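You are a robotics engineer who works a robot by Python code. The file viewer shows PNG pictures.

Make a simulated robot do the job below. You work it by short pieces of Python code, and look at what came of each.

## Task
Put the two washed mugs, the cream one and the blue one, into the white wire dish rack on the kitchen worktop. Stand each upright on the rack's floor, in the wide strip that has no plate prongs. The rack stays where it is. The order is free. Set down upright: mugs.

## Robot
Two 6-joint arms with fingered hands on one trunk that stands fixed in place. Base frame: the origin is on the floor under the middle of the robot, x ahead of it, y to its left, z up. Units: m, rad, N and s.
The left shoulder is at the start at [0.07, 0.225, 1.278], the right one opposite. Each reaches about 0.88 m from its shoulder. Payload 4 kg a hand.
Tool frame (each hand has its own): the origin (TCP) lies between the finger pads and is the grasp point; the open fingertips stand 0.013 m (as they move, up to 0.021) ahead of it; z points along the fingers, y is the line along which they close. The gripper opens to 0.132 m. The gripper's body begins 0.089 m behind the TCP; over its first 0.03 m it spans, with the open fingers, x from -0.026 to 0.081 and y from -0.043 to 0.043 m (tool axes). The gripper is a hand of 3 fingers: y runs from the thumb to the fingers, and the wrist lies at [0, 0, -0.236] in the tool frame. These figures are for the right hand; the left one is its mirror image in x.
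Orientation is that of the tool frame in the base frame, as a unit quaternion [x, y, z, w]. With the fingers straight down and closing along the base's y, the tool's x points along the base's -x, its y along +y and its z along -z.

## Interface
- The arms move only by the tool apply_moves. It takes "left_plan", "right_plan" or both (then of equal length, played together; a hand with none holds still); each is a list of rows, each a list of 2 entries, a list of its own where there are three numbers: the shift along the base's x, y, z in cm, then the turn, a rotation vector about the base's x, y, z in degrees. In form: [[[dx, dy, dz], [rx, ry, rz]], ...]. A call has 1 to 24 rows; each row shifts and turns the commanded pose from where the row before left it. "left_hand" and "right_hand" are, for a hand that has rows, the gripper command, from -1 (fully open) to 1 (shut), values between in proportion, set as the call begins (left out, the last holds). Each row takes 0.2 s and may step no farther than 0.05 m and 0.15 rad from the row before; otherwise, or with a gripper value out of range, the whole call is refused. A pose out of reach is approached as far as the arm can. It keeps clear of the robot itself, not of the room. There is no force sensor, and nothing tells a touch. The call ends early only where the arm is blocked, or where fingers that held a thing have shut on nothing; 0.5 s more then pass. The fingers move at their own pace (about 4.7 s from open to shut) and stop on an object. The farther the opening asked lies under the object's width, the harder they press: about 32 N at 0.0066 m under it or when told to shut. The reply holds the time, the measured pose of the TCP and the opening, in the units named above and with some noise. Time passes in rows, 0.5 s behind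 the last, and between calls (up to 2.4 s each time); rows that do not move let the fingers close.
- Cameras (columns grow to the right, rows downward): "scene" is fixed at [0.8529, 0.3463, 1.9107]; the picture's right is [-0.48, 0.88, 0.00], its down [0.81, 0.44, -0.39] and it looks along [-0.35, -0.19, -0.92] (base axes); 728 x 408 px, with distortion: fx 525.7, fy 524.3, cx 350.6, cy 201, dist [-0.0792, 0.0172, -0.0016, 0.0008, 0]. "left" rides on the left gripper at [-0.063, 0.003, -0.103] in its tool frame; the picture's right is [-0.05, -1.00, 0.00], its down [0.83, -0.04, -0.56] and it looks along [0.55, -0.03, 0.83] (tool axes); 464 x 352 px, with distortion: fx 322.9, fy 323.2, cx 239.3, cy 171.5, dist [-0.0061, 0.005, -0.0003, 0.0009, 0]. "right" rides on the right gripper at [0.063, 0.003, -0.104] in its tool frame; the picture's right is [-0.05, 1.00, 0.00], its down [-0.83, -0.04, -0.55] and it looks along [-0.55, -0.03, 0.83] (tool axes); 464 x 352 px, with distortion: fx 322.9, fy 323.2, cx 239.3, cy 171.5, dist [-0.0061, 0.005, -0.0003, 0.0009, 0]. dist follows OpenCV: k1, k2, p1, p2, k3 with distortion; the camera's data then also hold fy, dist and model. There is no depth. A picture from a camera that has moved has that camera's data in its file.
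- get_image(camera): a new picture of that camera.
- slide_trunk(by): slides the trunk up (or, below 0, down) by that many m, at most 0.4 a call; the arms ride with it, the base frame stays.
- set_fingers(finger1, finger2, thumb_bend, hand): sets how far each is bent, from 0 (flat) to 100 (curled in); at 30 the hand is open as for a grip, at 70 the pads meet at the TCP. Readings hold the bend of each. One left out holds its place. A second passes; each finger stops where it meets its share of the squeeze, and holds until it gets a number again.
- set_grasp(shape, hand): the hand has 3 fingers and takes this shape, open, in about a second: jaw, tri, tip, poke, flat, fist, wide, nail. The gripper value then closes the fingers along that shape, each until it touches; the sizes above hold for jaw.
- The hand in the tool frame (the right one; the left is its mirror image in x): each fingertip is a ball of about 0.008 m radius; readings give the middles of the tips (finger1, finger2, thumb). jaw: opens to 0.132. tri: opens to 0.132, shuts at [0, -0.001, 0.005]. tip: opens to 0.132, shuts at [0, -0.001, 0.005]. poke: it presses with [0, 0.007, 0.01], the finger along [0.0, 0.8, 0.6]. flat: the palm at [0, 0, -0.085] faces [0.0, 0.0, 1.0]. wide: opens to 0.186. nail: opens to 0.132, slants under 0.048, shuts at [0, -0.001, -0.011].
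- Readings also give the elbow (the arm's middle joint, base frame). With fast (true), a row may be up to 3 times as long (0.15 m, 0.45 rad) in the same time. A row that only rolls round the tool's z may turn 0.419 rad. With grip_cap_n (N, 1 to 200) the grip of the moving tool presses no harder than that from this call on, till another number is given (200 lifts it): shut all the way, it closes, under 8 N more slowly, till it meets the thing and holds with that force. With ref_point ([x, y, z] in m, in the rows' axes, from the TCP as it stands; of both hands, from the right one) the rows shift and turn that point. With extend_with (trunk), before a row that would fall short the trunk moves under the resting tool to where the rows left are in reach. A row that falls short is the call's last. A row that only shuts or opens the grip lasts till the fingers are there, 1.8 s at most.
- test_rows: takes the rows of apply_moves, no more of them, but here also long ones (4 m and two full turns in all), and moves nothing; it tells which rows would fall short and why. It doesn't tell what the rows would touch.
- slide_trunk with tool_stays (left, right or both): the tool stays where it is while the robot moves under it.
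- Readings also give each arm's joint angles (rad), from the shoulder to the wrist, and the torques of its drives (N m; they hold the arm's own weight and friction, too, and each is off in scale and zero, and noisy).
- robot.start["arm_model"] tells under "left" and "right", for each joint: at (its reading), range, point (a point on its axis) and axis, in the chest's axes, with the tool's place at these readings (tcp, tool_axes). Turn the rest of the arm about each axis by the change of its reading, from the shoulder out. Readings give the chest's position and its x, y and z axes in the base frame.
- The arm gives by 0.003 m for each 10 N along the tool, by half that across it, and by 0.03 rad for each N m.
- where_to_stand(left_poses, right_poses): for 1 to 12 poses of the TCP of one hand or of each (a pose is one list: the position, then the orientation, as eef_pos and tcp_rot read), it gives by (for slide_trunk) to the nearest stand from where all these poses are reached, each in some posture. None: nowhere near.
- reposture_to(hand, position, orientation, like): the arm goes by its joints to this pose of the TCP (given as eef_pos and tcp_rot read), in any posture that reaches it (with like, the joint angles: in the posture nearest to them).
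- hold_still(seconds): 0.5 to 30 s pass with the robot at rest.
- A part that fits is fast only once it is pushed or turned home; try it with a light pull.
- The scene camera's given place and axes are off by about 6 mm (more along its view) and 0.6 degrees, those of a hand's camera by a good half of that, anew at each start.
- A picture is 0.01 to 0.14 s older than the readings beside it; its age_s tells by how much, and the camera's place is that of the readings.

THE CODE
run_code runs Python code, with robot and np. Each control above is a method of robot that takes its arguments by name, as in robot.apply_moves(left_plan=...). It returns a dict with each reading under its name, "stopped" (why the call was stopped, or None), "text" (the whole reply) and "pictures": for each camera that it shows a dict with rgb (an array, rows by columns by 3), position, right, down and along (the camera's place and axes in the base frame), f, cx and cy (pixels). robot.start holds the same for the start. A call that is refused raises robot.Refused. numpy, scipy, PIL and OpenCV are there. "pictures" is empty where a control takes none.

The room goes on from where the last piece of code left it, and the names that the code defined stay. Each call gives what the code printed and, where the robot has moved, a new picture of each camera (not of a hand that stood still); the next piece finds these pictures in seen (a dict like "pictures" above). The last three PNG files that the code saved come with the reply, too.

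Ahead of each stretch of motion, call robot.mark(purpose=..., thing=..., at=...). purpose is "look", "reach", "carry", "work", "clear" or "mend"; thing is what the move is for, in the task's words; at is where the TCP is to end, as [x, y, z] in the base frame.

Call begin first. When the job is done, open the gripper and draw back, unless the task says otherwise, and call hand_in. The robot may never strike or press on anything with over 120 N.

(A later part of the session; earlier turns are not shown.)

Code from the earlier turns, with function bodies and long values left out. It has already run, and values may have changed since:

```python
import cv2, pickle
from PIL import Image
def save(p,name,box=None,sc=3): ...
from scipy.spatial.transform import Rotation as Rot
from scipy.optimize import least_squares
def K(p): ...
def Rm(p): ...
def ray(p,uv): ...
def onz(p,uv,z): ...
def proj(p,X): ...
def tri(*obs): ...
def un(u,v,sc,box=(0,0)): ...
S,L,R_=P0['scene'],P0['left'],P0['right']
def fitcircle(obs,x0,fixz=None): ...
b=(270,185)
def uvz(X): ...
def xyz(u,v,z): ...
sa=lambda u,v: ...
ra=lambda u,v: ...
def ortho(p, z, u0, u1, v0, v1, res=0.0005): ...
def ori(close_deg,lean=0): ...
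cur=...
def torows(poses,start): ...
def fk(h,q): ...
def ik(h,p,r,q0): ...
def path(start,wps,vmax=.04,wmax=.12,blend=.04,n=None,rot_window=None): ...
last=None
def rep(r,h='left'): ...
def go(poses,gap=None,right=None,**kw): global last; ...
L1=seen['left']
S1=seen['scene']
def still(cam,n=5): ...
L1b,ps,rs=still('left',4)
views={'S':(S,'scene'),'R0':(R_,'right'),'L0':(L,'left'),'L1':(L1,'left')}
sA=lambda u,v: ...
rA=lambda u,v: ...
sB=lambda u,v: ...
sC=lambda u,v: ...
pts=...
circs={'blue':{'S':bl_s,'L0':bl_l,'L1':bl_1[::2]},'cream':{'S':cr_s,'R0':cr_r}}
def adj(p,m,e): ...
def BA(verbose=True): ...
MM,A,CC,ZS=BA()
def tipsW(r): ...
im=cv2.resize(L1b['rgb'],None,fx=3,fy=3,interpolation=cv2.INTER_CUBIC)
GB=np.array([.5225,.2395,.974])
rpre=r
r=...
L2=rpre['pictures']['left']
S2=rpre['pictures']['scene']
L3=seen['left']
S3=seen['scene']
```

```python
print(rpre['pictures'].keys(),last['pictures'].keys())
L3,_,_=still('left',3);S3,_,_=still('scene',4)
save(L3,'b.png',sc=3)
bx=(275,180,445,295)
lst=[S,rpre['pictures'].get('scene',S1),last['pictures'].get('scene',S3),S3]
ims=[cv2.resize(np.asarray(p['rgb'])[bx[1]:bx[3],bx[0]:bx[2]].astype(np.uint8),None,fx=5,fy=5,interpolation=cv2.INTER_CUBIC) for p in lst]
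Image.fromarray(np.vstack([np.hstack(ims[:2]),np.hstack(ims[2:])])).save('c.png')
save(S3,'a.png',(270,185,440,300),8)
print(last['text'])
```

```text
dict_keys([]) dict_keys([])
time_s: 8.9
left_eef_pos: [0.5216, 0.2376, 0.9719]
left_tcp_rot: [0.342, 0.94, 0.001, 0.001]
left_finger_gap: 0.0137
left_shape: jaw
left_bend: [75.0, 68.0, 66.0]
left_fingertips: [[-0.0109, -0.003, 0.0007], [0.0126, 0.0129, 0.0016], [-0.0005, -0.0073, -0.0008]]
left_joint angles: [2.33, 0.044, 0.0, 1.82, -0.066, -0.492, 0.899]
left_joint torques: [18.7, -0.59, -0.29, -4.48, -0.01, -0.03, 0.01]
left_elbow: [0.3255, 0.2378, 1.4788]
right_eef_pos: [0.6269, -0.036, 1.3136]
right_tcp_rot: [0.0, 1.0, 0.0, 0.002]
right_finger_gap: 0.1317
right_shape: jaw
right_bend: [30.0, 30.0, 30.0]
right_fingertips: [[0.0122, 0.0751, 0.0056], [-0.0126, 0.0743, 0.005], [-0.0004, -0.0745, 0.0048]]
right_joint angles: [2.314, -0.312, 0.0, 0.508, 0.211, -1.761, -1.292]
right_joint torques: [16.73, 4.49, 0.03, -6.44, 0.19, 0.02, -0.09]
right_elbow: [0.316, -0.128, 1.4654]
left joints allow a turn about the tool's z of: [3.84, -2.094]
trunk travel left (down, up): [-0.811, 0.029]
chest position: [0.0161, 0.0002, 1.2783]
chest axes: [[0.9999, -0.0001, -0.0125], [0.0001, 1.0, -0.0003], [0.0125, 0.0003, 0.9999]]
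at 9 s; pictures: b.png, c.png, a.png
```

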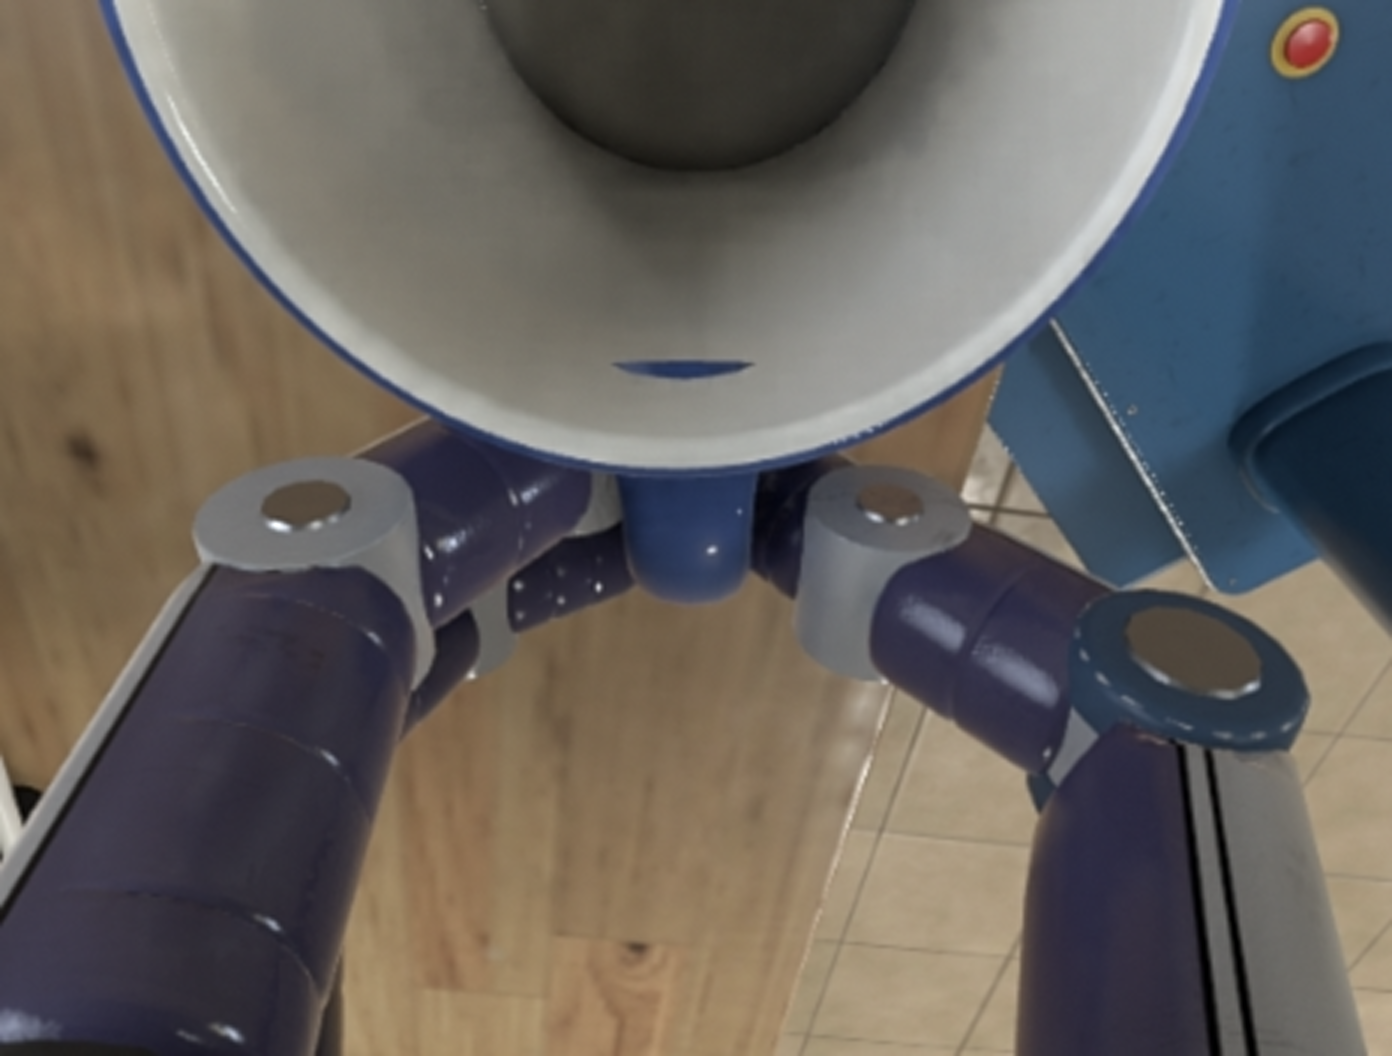

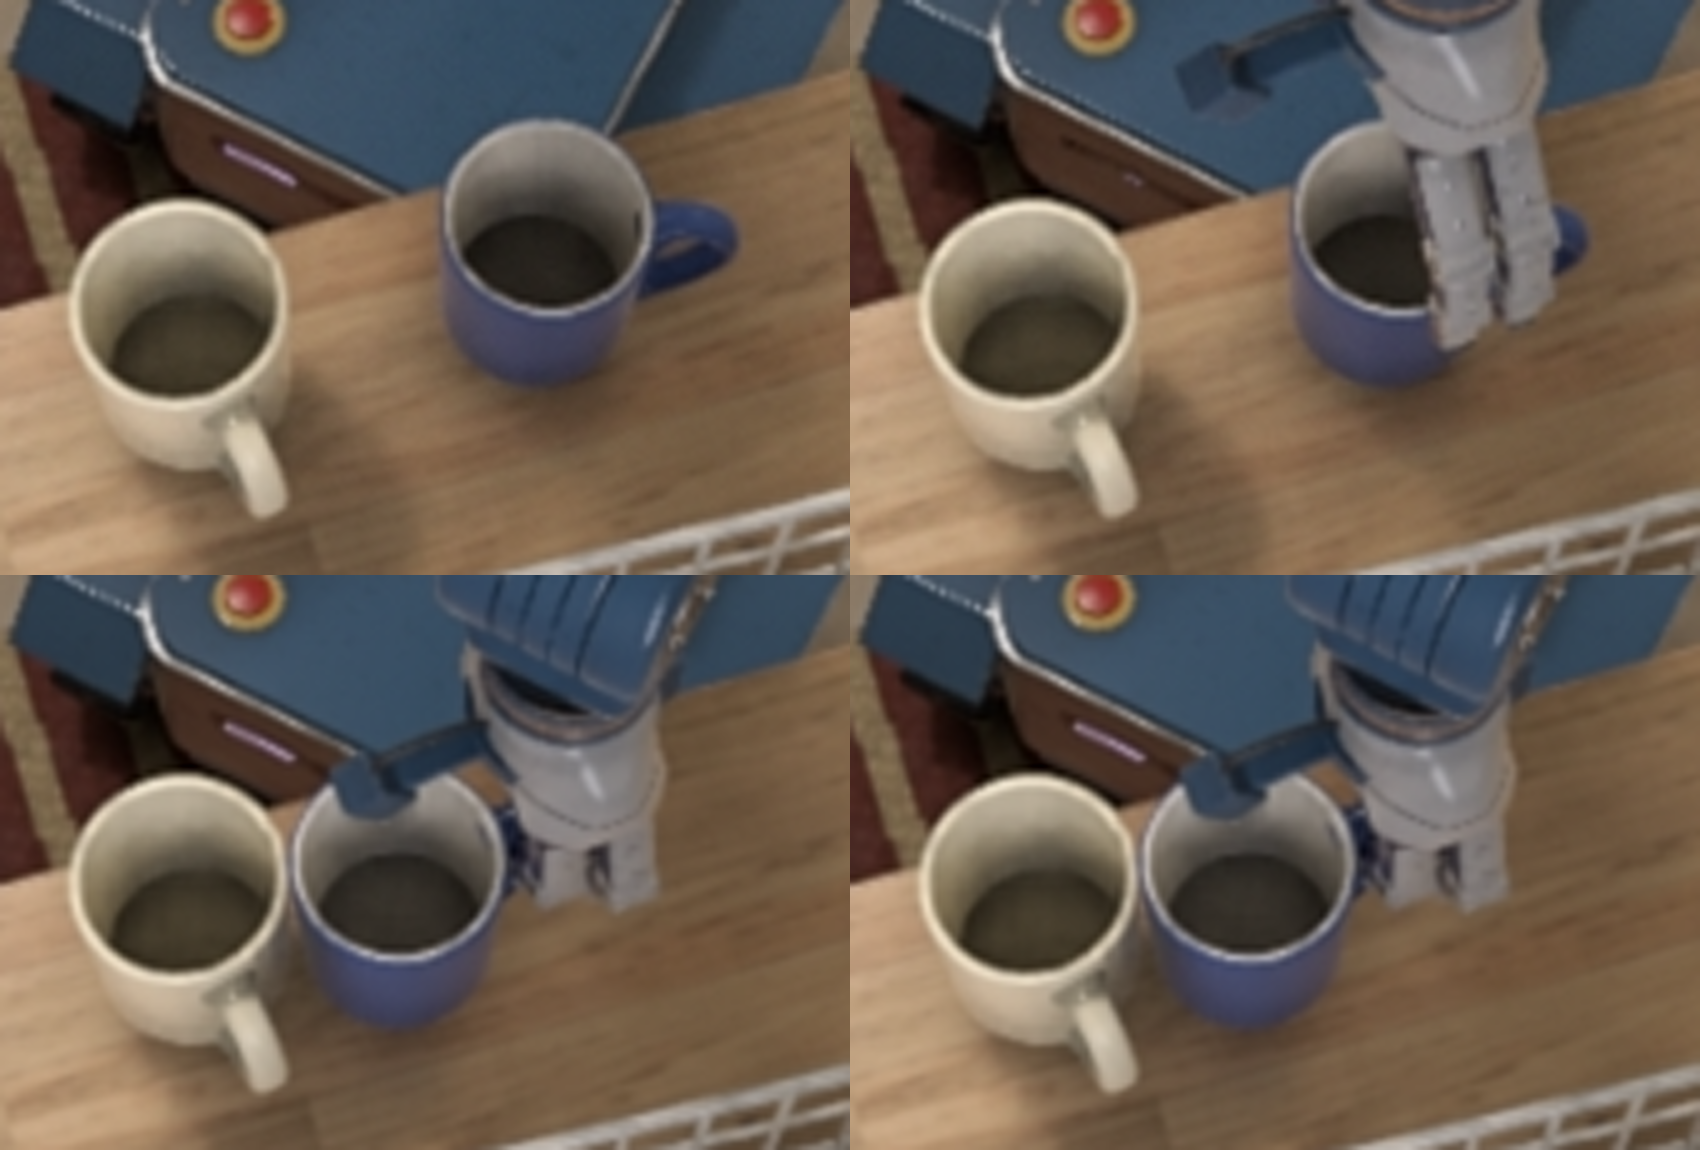

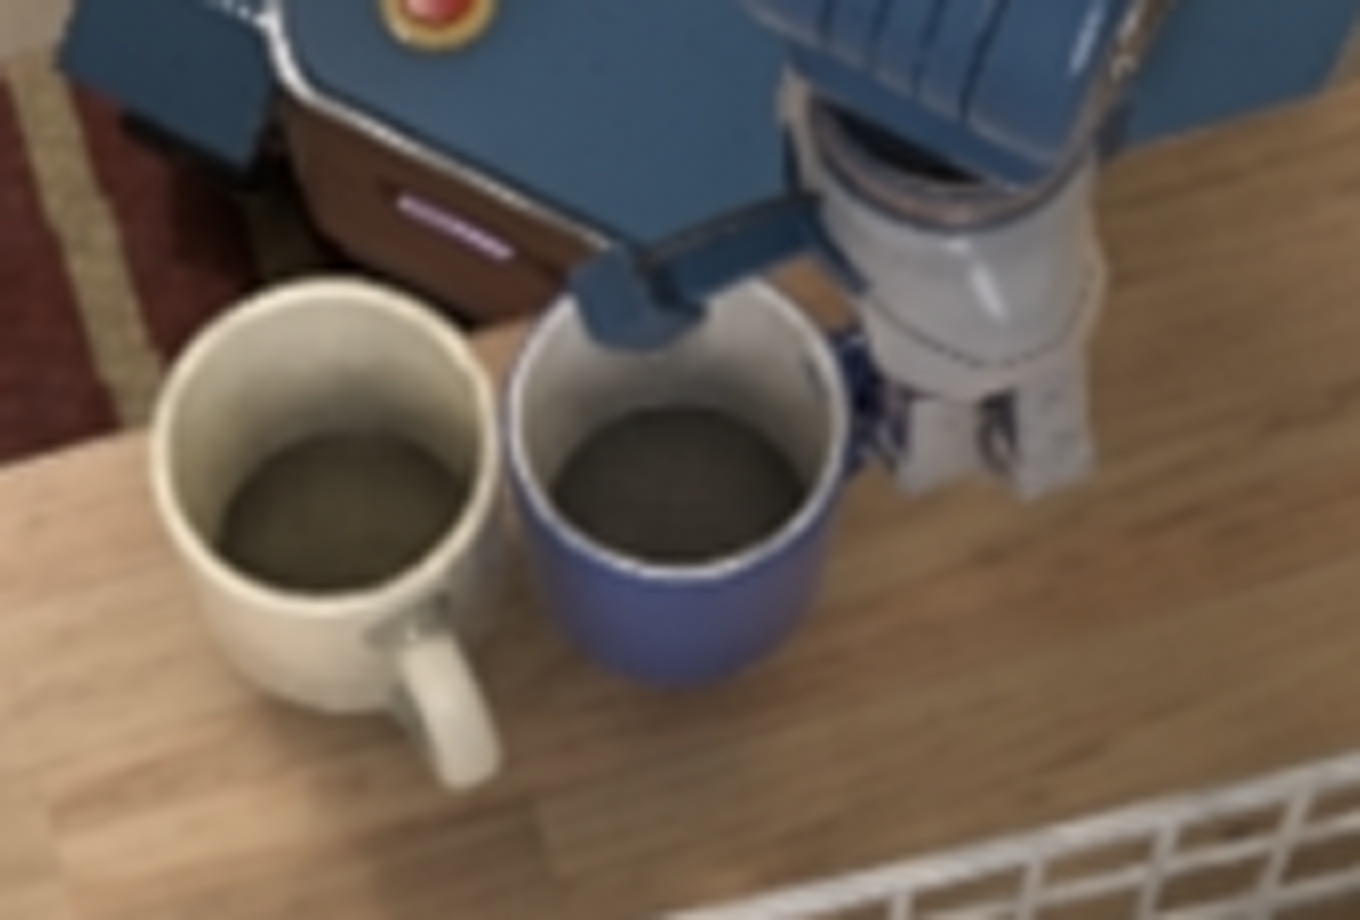

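```python
views['L3']=(L3,'left')
pts['knot'][1]['L3']=un(636,948,3); pts['plank'][1]['L3']=un(424,989,3); pts['estop'][1]['L3']=un(1305,42,3); pts['screw2'][1]['L3']=un(1132,409,3)
pts['knot3']=('top',{'L1':un(240,274,3),'L3':un(81,449,3)})
b2s=[un(*q,8,b) for q in [(503,425),(540,325),(790,295),(851,420),(812,525),(680,584),(548,535)]]
b2l=[un(*q,3) for q in [(101,5),(160,155),(280,315),(430,415),(690,477),(900,432),(1052,320),(1170,178),(1238,10)]]
circs['blue2']={'S':b2s,'L3':b2l}
TW=Rot.from_quat([0.343,0.939,0.003,0.001]).apply([[-0.0123,0.0665,0.0047],[0.0118,0.067,0.005],[-0.0003,-0.0678,0.0043]])+[0.5148,0.2343,1.0659]
TUV=np.array([un(181,357,3),un(222,510,3),un(1192,483,3)])
def BA(verbose=True):
    cams=['scene','right','left'];vn=list(views);pn=list(pts);cn=list(circs);pl=['top','floor','rim']
    c0={c:np.r_[np.mean([onz(views[v][0],uv,1.005)[:2] for v,uvs in circs[c].items() for uv in uvs],0),1.005,.04] for c in cn}
    x0=np.r_[np.zeros(18+6*len(vn)),np.concatenate([tri(*[(views[v][0],uv) for v,uv in pts[n][1].items()])[0] for n in pn]),np.concatenate([c0[c] for c in cn]),.91,.935,1.03]
    def unp(x):
        m=x[:18].reshape(3,6);i=18+6*len(vn);e=x[18:i].reshape(-1,6);P=x[i:i+3*len(pn)].reshape(-1,3);i+=3*len(pn);Cc=x[i:i+4*len(cn)].reshape(-1,4)
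        return m,e,P,Cc,x[-3:],{v:adj(views[v][0],m[cams.index(views[v][1])],e[k]) for k,v in enumerate(vn)}
    def f(x):
        m,e,P,Cc,zs,A=unp(x)
        r=[m[0]/[.004,.004,.008,.007,.007,.007],m[1]/[.0025,.0025,.005,.004,.004,.004],m[2]/[.0025,.0025,.005,.004,.004,.004],(e/[.001,.001,.001,.003,.003,.003]).ravel()]
        r.append(((proj(adj(L1,m[2],np.zeros(6)),TW)-TUV)/2.5).ravel())
        for n,X in zip(pn,P):
            for v,uv in pts[n][1].items(): r.append((proj(A[v],X)[0]-uv)/.6)
            if pts[n][0]: r.append([(X[2]-zs[pl.index(pts[n][0])])/.001])
        for n,c in zip(cn,Cc):
            for v,uvs in circs[n].items(): r.append([(np.hypot(*(onz(A[v],uv,c[2])[:2]-c[:2]))-c[3])/.001 for uv in uvs])
        return np.concatenate(r)
    o=least_squares(f,x0,loss='soft_l1',f_scale=2,x_scale=.003,max_nfev=20);m,e,P,Cc,zs,A=unp(o.x)
    print('cost',o.cost);print(m);print('planes',zs);print(dict(zip(cn,Cc)))
    if verbose:
        print(e)
        for n,X in zip(pn,P): print(n,uvz(X),{v:np.round(proj(A[v],X)[0]-uv,1).tolist() for v,uv in pts[n][1].items()})
    return dict(zip(cams,m)),A,dict(zip(cn,Cc)),zs
MM,A,CC,ZS=BA()
for n in CC: print(n,ori(50).inv().apply(CC[n][:3]-np.array(last['left_eef_pos'])))
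```

```text
cost 24.066773141594922
[[-0.0028 -0.0039  0.0028 -0.0009  0.0026  0.0079]
 [-0.0014 -0.0015  0.0015  0.0007 -0.0013 -0.007 ]
 [ 0.0034 -0.001  -0.0065 -0.0007  0.0046 -0.0012]]
planes [0.9121 0.9315 1.0326]
{'blue': array([0.5202, 0.236 , 1.0068, 0.0396]), 'cream': array([0.6123, 0.1321, 1.0052, 0.04  ]), 'blue2': array([0.5702, 0.2001, 1.0067, 0.0394])}
[[-0.0002 -0.0002  0.     -0.0002  0.0005  0.0013]
 [-0.0002 -0.0002  0.0001  0.0004 -0.0007 -0.0034]
 [-0.0008 -0.0007 -0.0001  0.0013  0.0002  0.0001]
 [ 0.0006 -0.0004  0.0002 -0.0002  0.0015  0.0004]
 [-0.0002  0.0007 -0.0006 -0.0012 -0.0005 -0.0014]]
knot [0.0018 0.5287 0.9116] {'S': [-0.1, -0.0], 'L0': [0.3, 0.3], 'L1': [-0.3, 0.0], 'L3': [-0.0, 0.1]}
knot2 [0.436  0.5305 0.9121] {'S': [0.1, 0.0], 'L0': [0.1, -0.1]}
plank [0.0317 0.592  0.9126] {'S': [0.3, -0.1], 'L0': [-0.2, -0.6], 'L1': [0.3, -0.1], 'L3': [0.2, 0.0]}
plankR [-0.6352  0.5084  0.9117] {'S': [0.3, -0.5], 'R0': [0.0, 0.6]}
plankR2 [-0.4575  0.7212  0.9127] {'S': [-0.1, 0.5], 'R0': [-0.2, -0.6]}
board [0.0988 0.5352 0.9137] {'S': [0.6, 0.1], 'L0': [0.3, -0.3], 'L1': [0.1, 0.1]}
estop [-0.2236  0.0918  0.2787] {'S': [-0.1, 0.4], 'L0': [0.1, 0.4], 'L1': [-0.1, 0.0], 'L3': [0.1, 0.0]}
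screw2 [0.0904 0.1041 0.2771] {'S': [-0.1, 0.0], 'L0': [0.1, 0.1], 'L1': [0.0, 0.1], 'L3': [-0.1, -0.1]}
w1b [-0.3897  0.6674  0.932 ] {'S': [0.1, 0.4], 'R0': [-0.2, -0.3]}
w2b [-0.3593  0.6692  0.9318] {'S': [0.4, 0.1], 'R0': [-0.3, 0.0]}
w3b [-0.3091  0.6715  0.9316] {'S': [0.6, -0.2], 'R0': [-0.3, 0.2]}
w1c [-0.3937  0.7255  0.9305] {'S': [-0.4, -0.6], 'R0': [0.6, 0.5]}
w1m [-0.3905  0.6588  0.9819] {'S': [-0.6, 0.2], 'R0': [0.3, -0.3]}
w2m [-0.3598  0.6606  0.9823] {'S': [-0.3, 0.1], 'R0': [0.1, -0.2]}
ctop [-0.4127  0.6594  1.0327] {'S': [0.1, 0.0], 'R0': [-0.1, 0.0]}
cltop [-0.0146  0.6839  1.0326] {'S': [-1.3, -0.2], 'L0': [-0.5, 0.1]}
knot3 [-0.154   0.656   0.9119] {'L1': [0.2, -0.1], 'L3': [-0.1, 0.1]}
blue [ 0.0001 -0.0021 -0.0349]
cream [-0.1373 -0.0225 -0.0333]
blue2 [-0.0613  0.0025 -0.0348]
at 9 s; pictures: none, as the robot has not moved
```

```python
robot.mark(purpose='mend',thing='blue mug',at=[.570,.200,.972])
r=go([cur['left']]*2,gap=.106)
t=np.array(r['left_fingertips'])
if not r['stopped'] and np.abs(t[:,1]).min()>.03:
    GB=np.array([.5702+.0005,.2001+.0012,.974])
    r=go(path(cur['left'],[(GB,ori(50))],n=5))
```

```text
t 10.8 stopped None pos [0.5211, 0.2381, 0.9724] cmd [0.5225 0.2395 0.974 ] roterr [-0.0392 -0.1077 -0.1327] gap 0.1025 bend [38.0, 38.0, 40.0] 
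 tips [[-0.0119, 0.0612, 0.0049], [0.0118, 0.0607, 0.0047], [0.0004, -0.0612, 0.0043]] tq [18.08, -0.06, -0.36, -4.85, 0.01, 0.02, -0.01] q [2.328, 0.045, 0.0, 1.819, -0.07, -0.494, 0.899]
t 12.2 stopped None pos [0.5698, 0.2015, 0.973] cmd [0.5707 0.2013 0.974 ] roterr [ 0.3623 -0.0099 -0.1327] gap 0.1025 bend [38.0, 38.0, 40.0] 
 tips [[-0.0119, 0.0612, 0.0049], [0.0118, 0.0607, 0.0047], [0.0004, -0.0612, 0.0043]] tq [19.45, 0.59, -0.35, -5.39, 0.06, 0.13, -0.04] q [2.239, -0.075, 0.0, 1.602, 0.07, -0.621, 0.873]
at 12 s; pictures: scene, left
```

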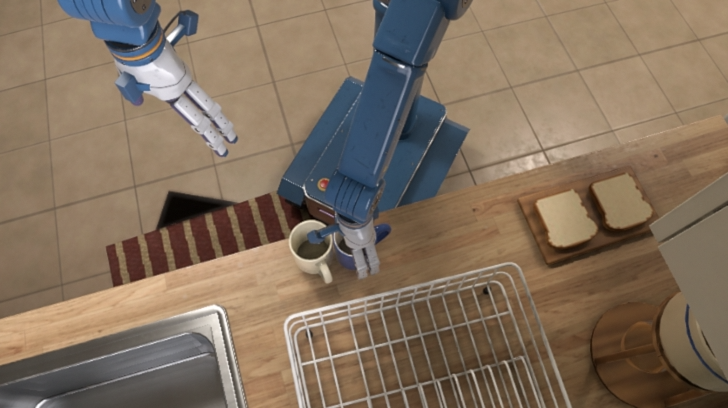

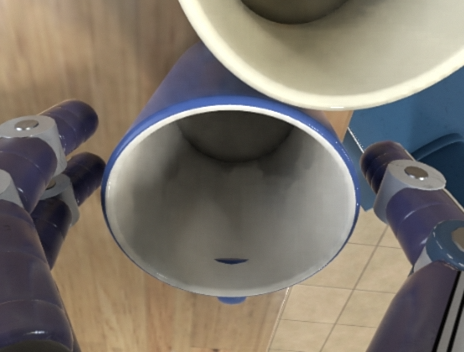

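```python
L4,_,_=still('left',3);S4,_,_=still('scene',3)
def AL(p): return adj(p,MM['left'],np.zeros(6))
def AS(p): return adj(p,MM['scene'],np.zeros(6))
def overlay(p,sc,circles,balls=(),box=None):
    im=np.asarray(p['rgb']).astype(np.uint8); o=np.zeros(2)
    if box: im=im[box[1]:box[3],box[0]:box[2]];o=np.array(box[:2])
    im=cv2.resize(im,None,fx=sc,fy=sc,interpolation=cv2.INTER_CUBIC);t=np.linspace(0,2*np.pi,72)[:,None]
    for c in circles:
        for uv in (proj(p,np.array(c[:3])+c[3]*(np.cos(t)*[1,0,0]+np.sin(t)*[0,1,0]))-o+.5)*sc: cv2.circle(im,tuple(int(v) for v in uv),1,(255,0,0),-1)
    for X in balls:
        d=X-p['position'];d/=np.linalg.norm(d);a=np.cross(d,[0,0,1.]);a/=np.linalg.norm(a);b_=np.cross(d,a)
        cv2.polylines(im,[((proj(p,X+.008*(a*np.cos(t)+b_*np.sin(t)))-o+.5)*sc).astype(np.int32)],True,(0,255,0),1)
    return Image.fromarray(im)
c=CC['blue2']
overlay(AL(L4),3,[c,CC['cream'],(c[0],c[1],.912,.037)],tipsW(last)).save('a.png')
overlay(AS(S4),8,[c,CC['cream']],tipsW(last),(270,185,440,300)).save('b.png')
```

```text
at 12 s; pictures: a.png, b.png
```

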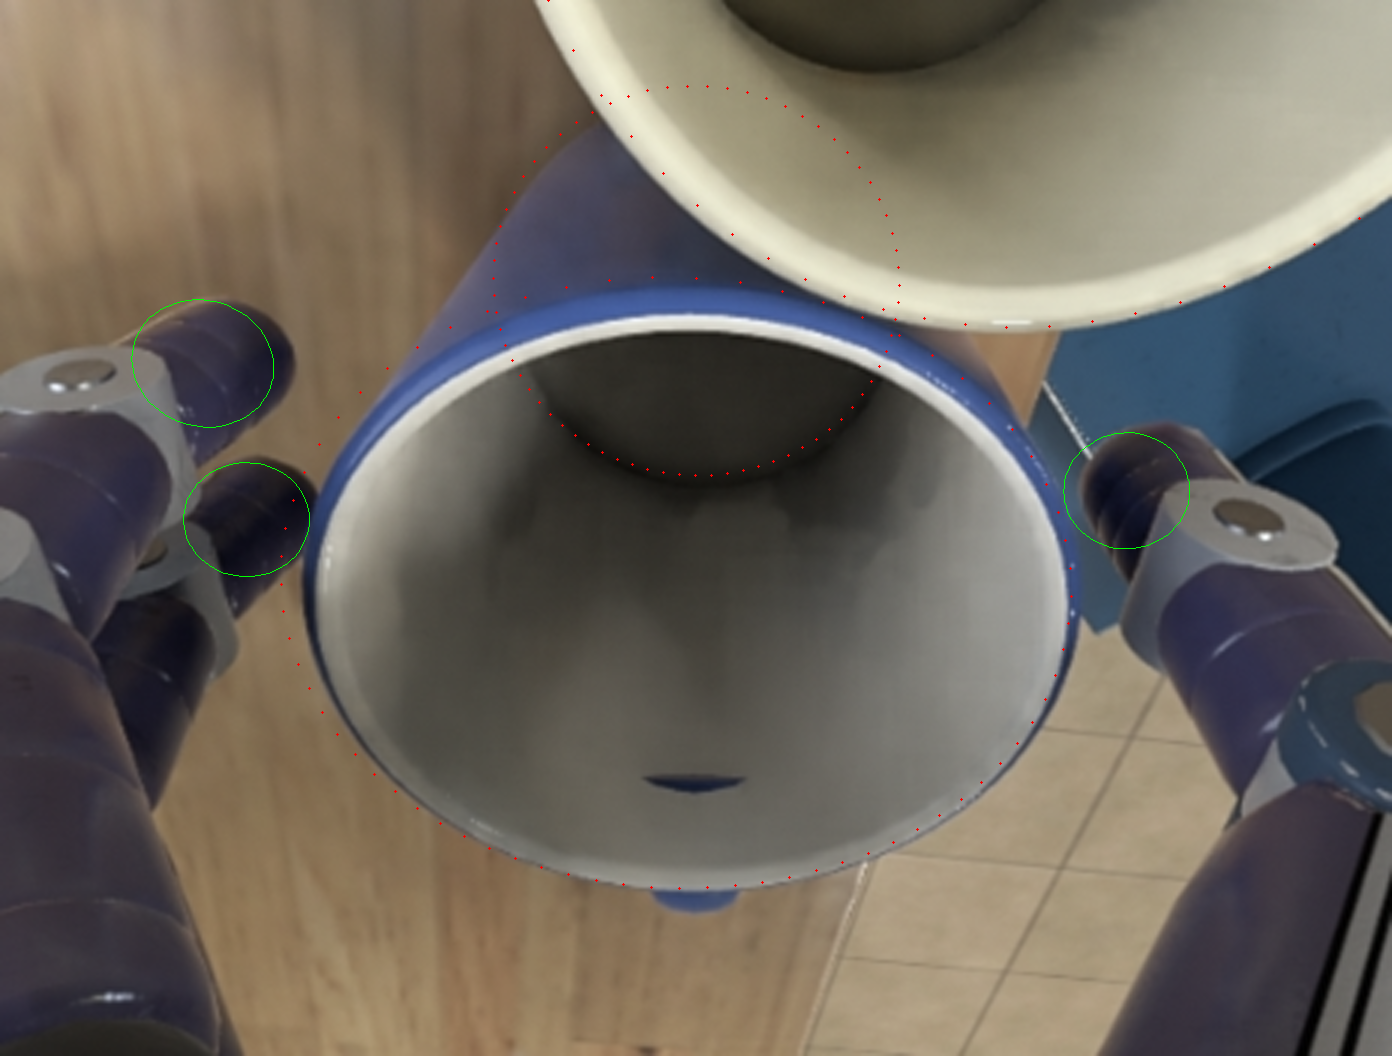

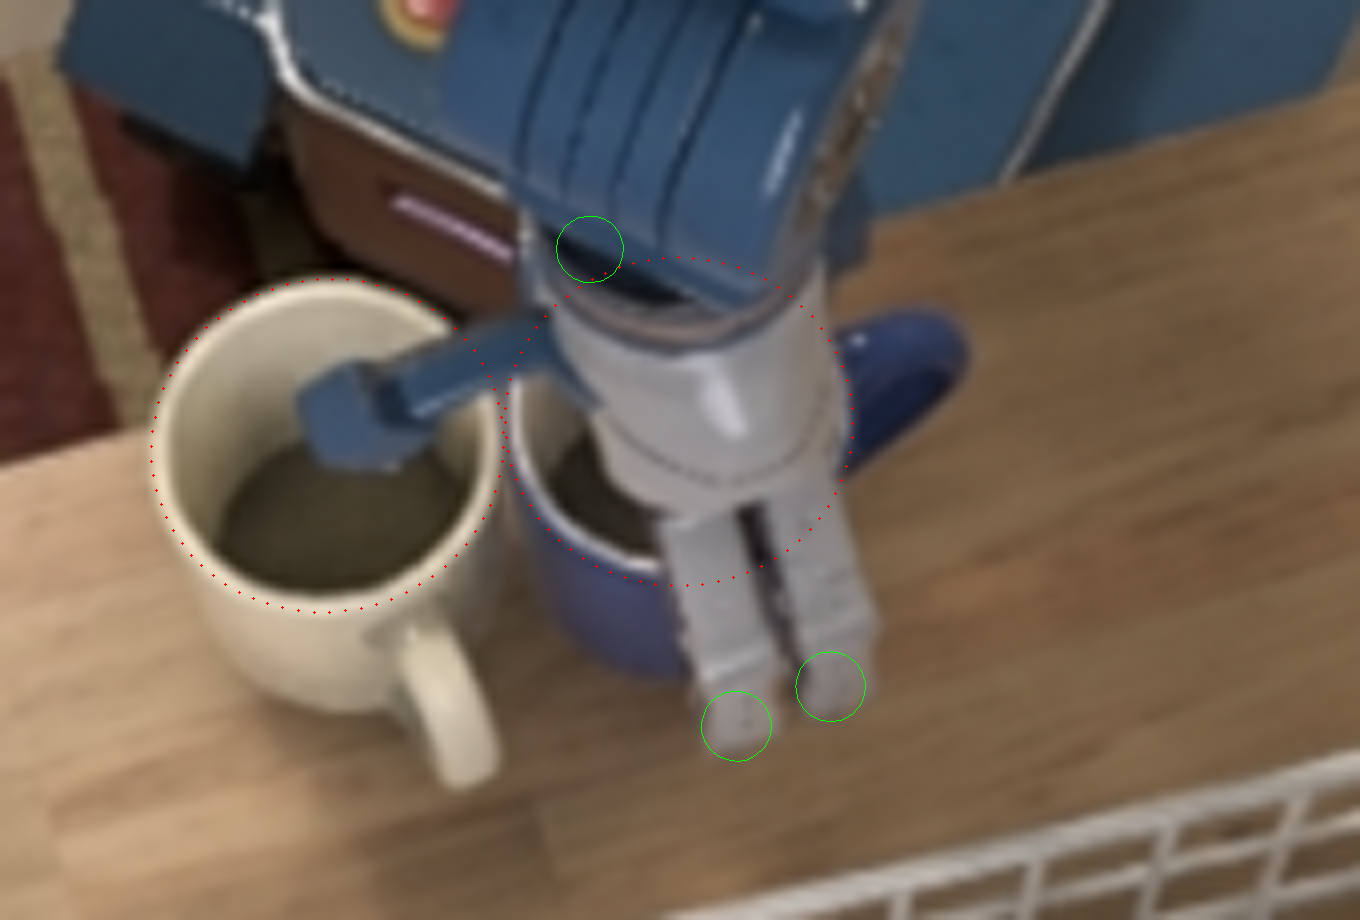

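```python
robot.mark(purpose='mend',thing='blue mug',at=[.570,.200,.972])
r=go([cur['left']],gap=.072,grip_cap_n=14)
L5,_,_=still('left',3);S5,_,_=still('scene',3)
overlay(AL(L5),3,[c,CC['cream'],(c[0],c[1],.912,.037)],tipsW(last)).save('a.png')
overlay(AS(S5),8,[c,CC['cream']],tipsW(last),(270,185,440,300)).save('b.png')
```

```text
t 13.7 stopped None pos [0.5692, 0.2, 0.9729] cmd [0.5707 0.2013 0.974 ] roterr [ 0.137  -0.2937 -0.2403] gap 0.0739 bend [48.0, 47.0, 48.0] 
 tips [[-0.0123, 0.0448, 0.005], [0.0115, 0.0451, 0.005], [-0.0005, -0.0453, 0.004]] tq [19.2, 0.67, -0.38, -6.49, -0.06, -0.01, 0.01] q [2.239, -0.075, 0.0, 1.606, 0.072, -0.618, 0.873]
at 14 s; pictures: scene, left, a.png, b.png
```

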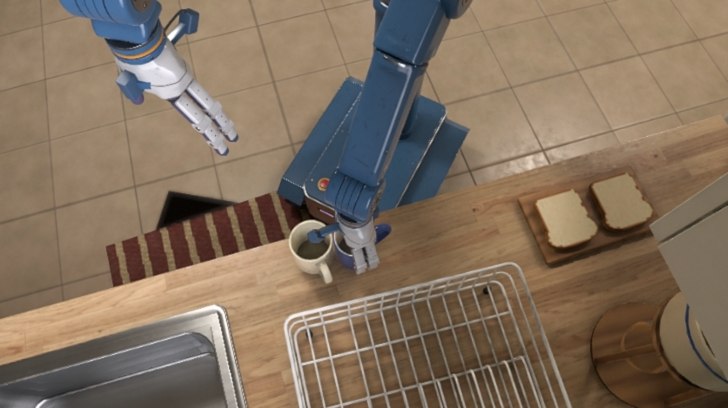

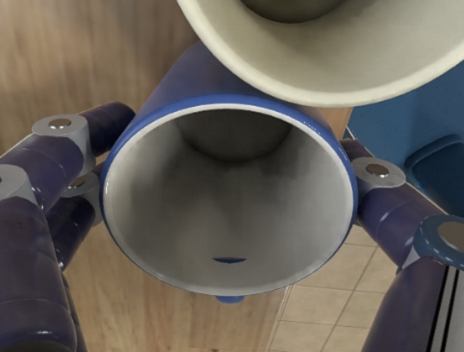

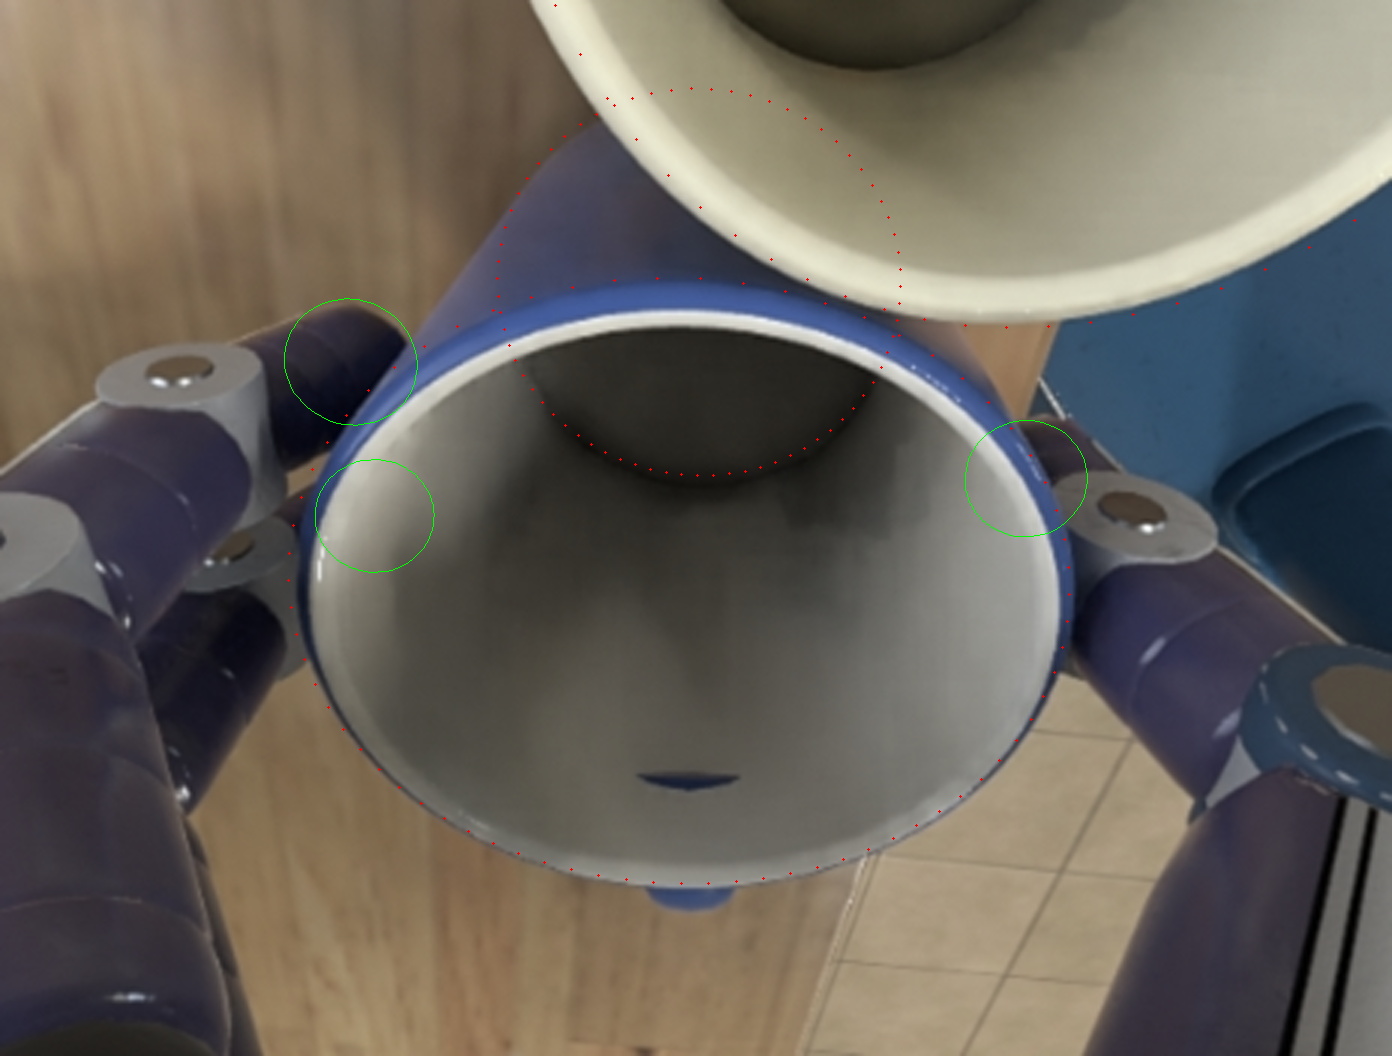

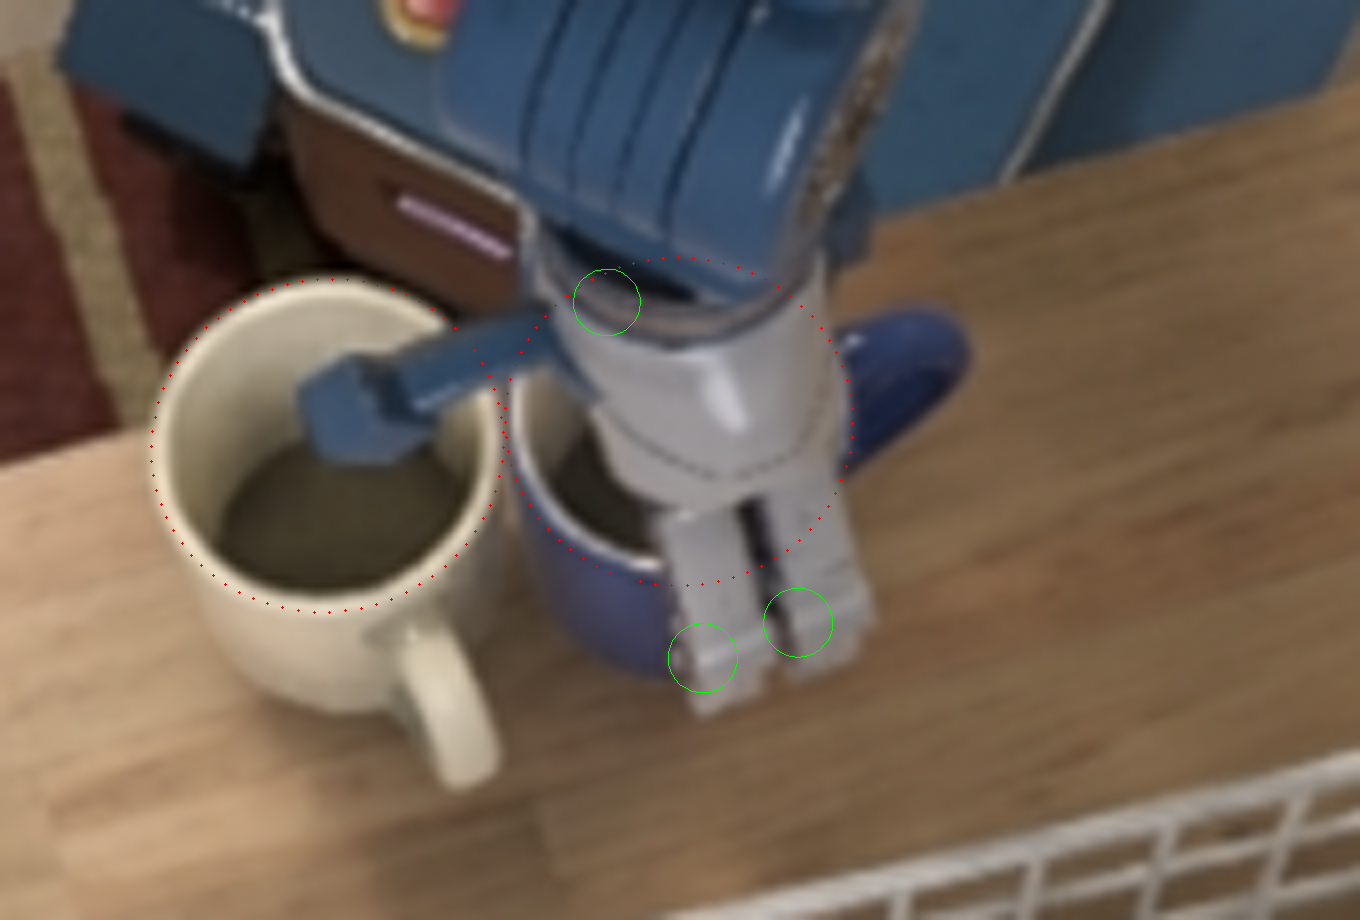

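```python
r=go([cur['left']],gap=.067,grip_cap_n=14)
if not r['stopped'] and r['left_finger_gap']>.071:
    rg=r
    robot.mark(purpose='carry',thing='blue mug',at=[.608,.463,.994])
    r=go(path(cur['left'],[(GB+[-.003,.003,.03],ori(50))],n=3))
L6,_,_=still('left',3);S6,_,_=still('scene',3)
save(L6,'a.png',sc=3);save(S6,'b.png',(270,185,440,300),8)
```

```text
t 14.6 stopped None pos [0.5696, 0.2001, 0.9727] cmd [0.5707 0.2013 0.974 ] roterr [ 0.1762 -0.1861 -0.2403] gap 0.0701 bend [49.0, 48.0, 49.0] 
 tips [[-0.0116, 0.043, 0.0056], [0.0126, 0.0439, 0.005], [-0.0003, -0.0429, 0.0038]] tq [20.13, 0.72, -0.31, -5.88, -0.05, 0.1, 0.0] q [2.238, -0.073, 0.0, 1.6, 0.072, -0.62, 0.873]
at 15 s; pictures: scene, left, a.png, b.png
```

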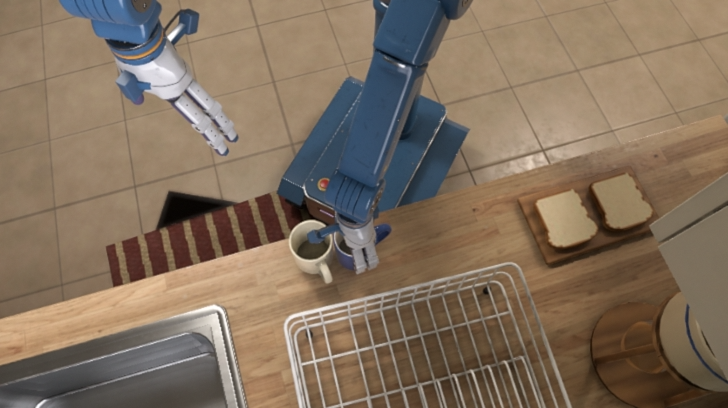

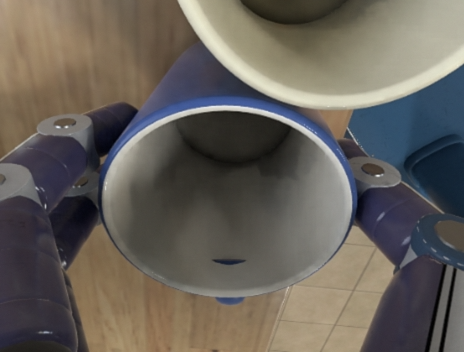

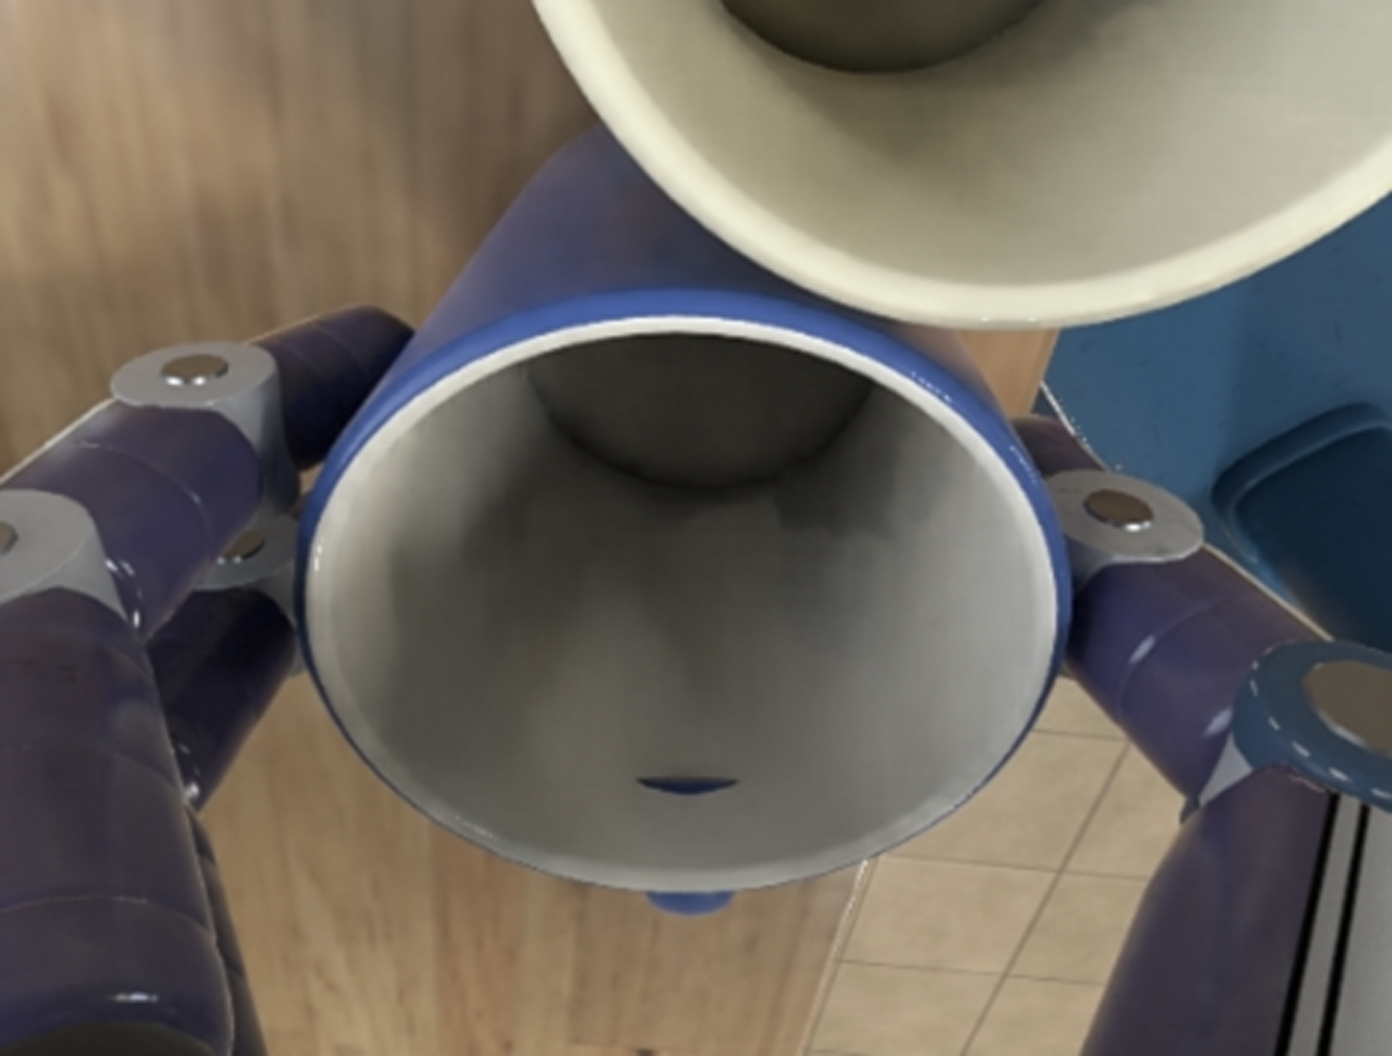

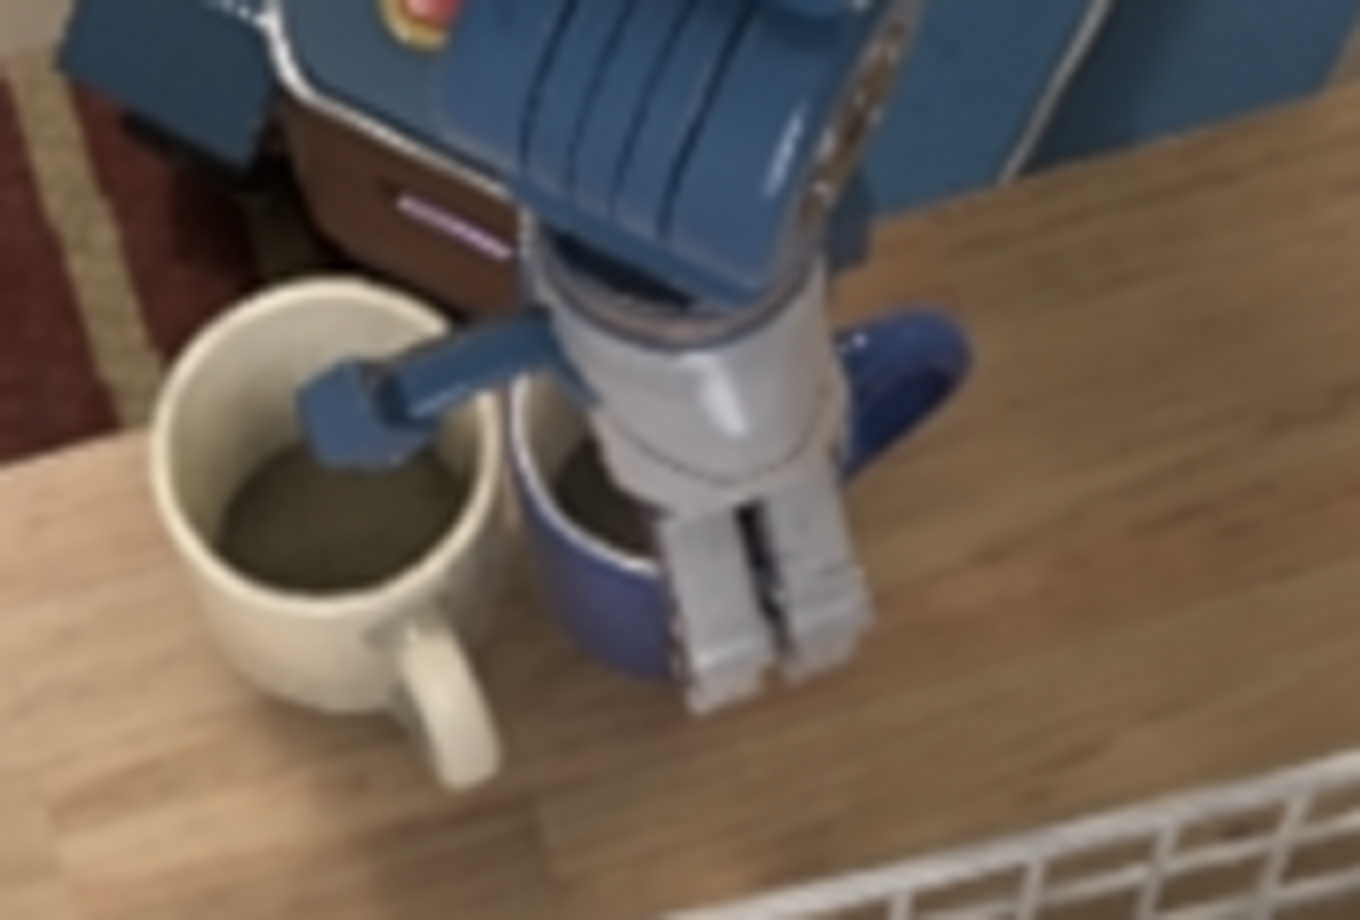

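```python
rg=last
robot.mark(purpose='carry',thing='blue mug',at=[.608,.463,.994])
r=go(path(cur['left'],[(GB+[-.003,.004,.025],ori(50))],n=3))
L7,_,_=still('left',3);S7,_,_=still('scene',3)
save(L7,'a.png',sc=3);save(S7,'b.png',(270,185,440,300),8)
```

```text
t 16.4 stopped None pos [0.5685, 0.2054, 0.9977] cmd [0.5677 0.2053 0.999 ] roterr [ 0.0685 -0.1469 -0.2403] gap 0.07 bend [49.0, 48.0, 49.0] 
 tips [[-0.0116, 0.043, 0.0056], [0.0126, 0.0439, 0.005], [-0.0003, -0.0429, 0.0038]] tq [20.89, 0.4, -0.31, -6.52, 0.06, 0.07, 0.0] q [2.306, -0.065, 0.0, 1.635, 0.065, -0.654, 0.867]
at 16 s; pictures: scene, left, a.png, b.png
```

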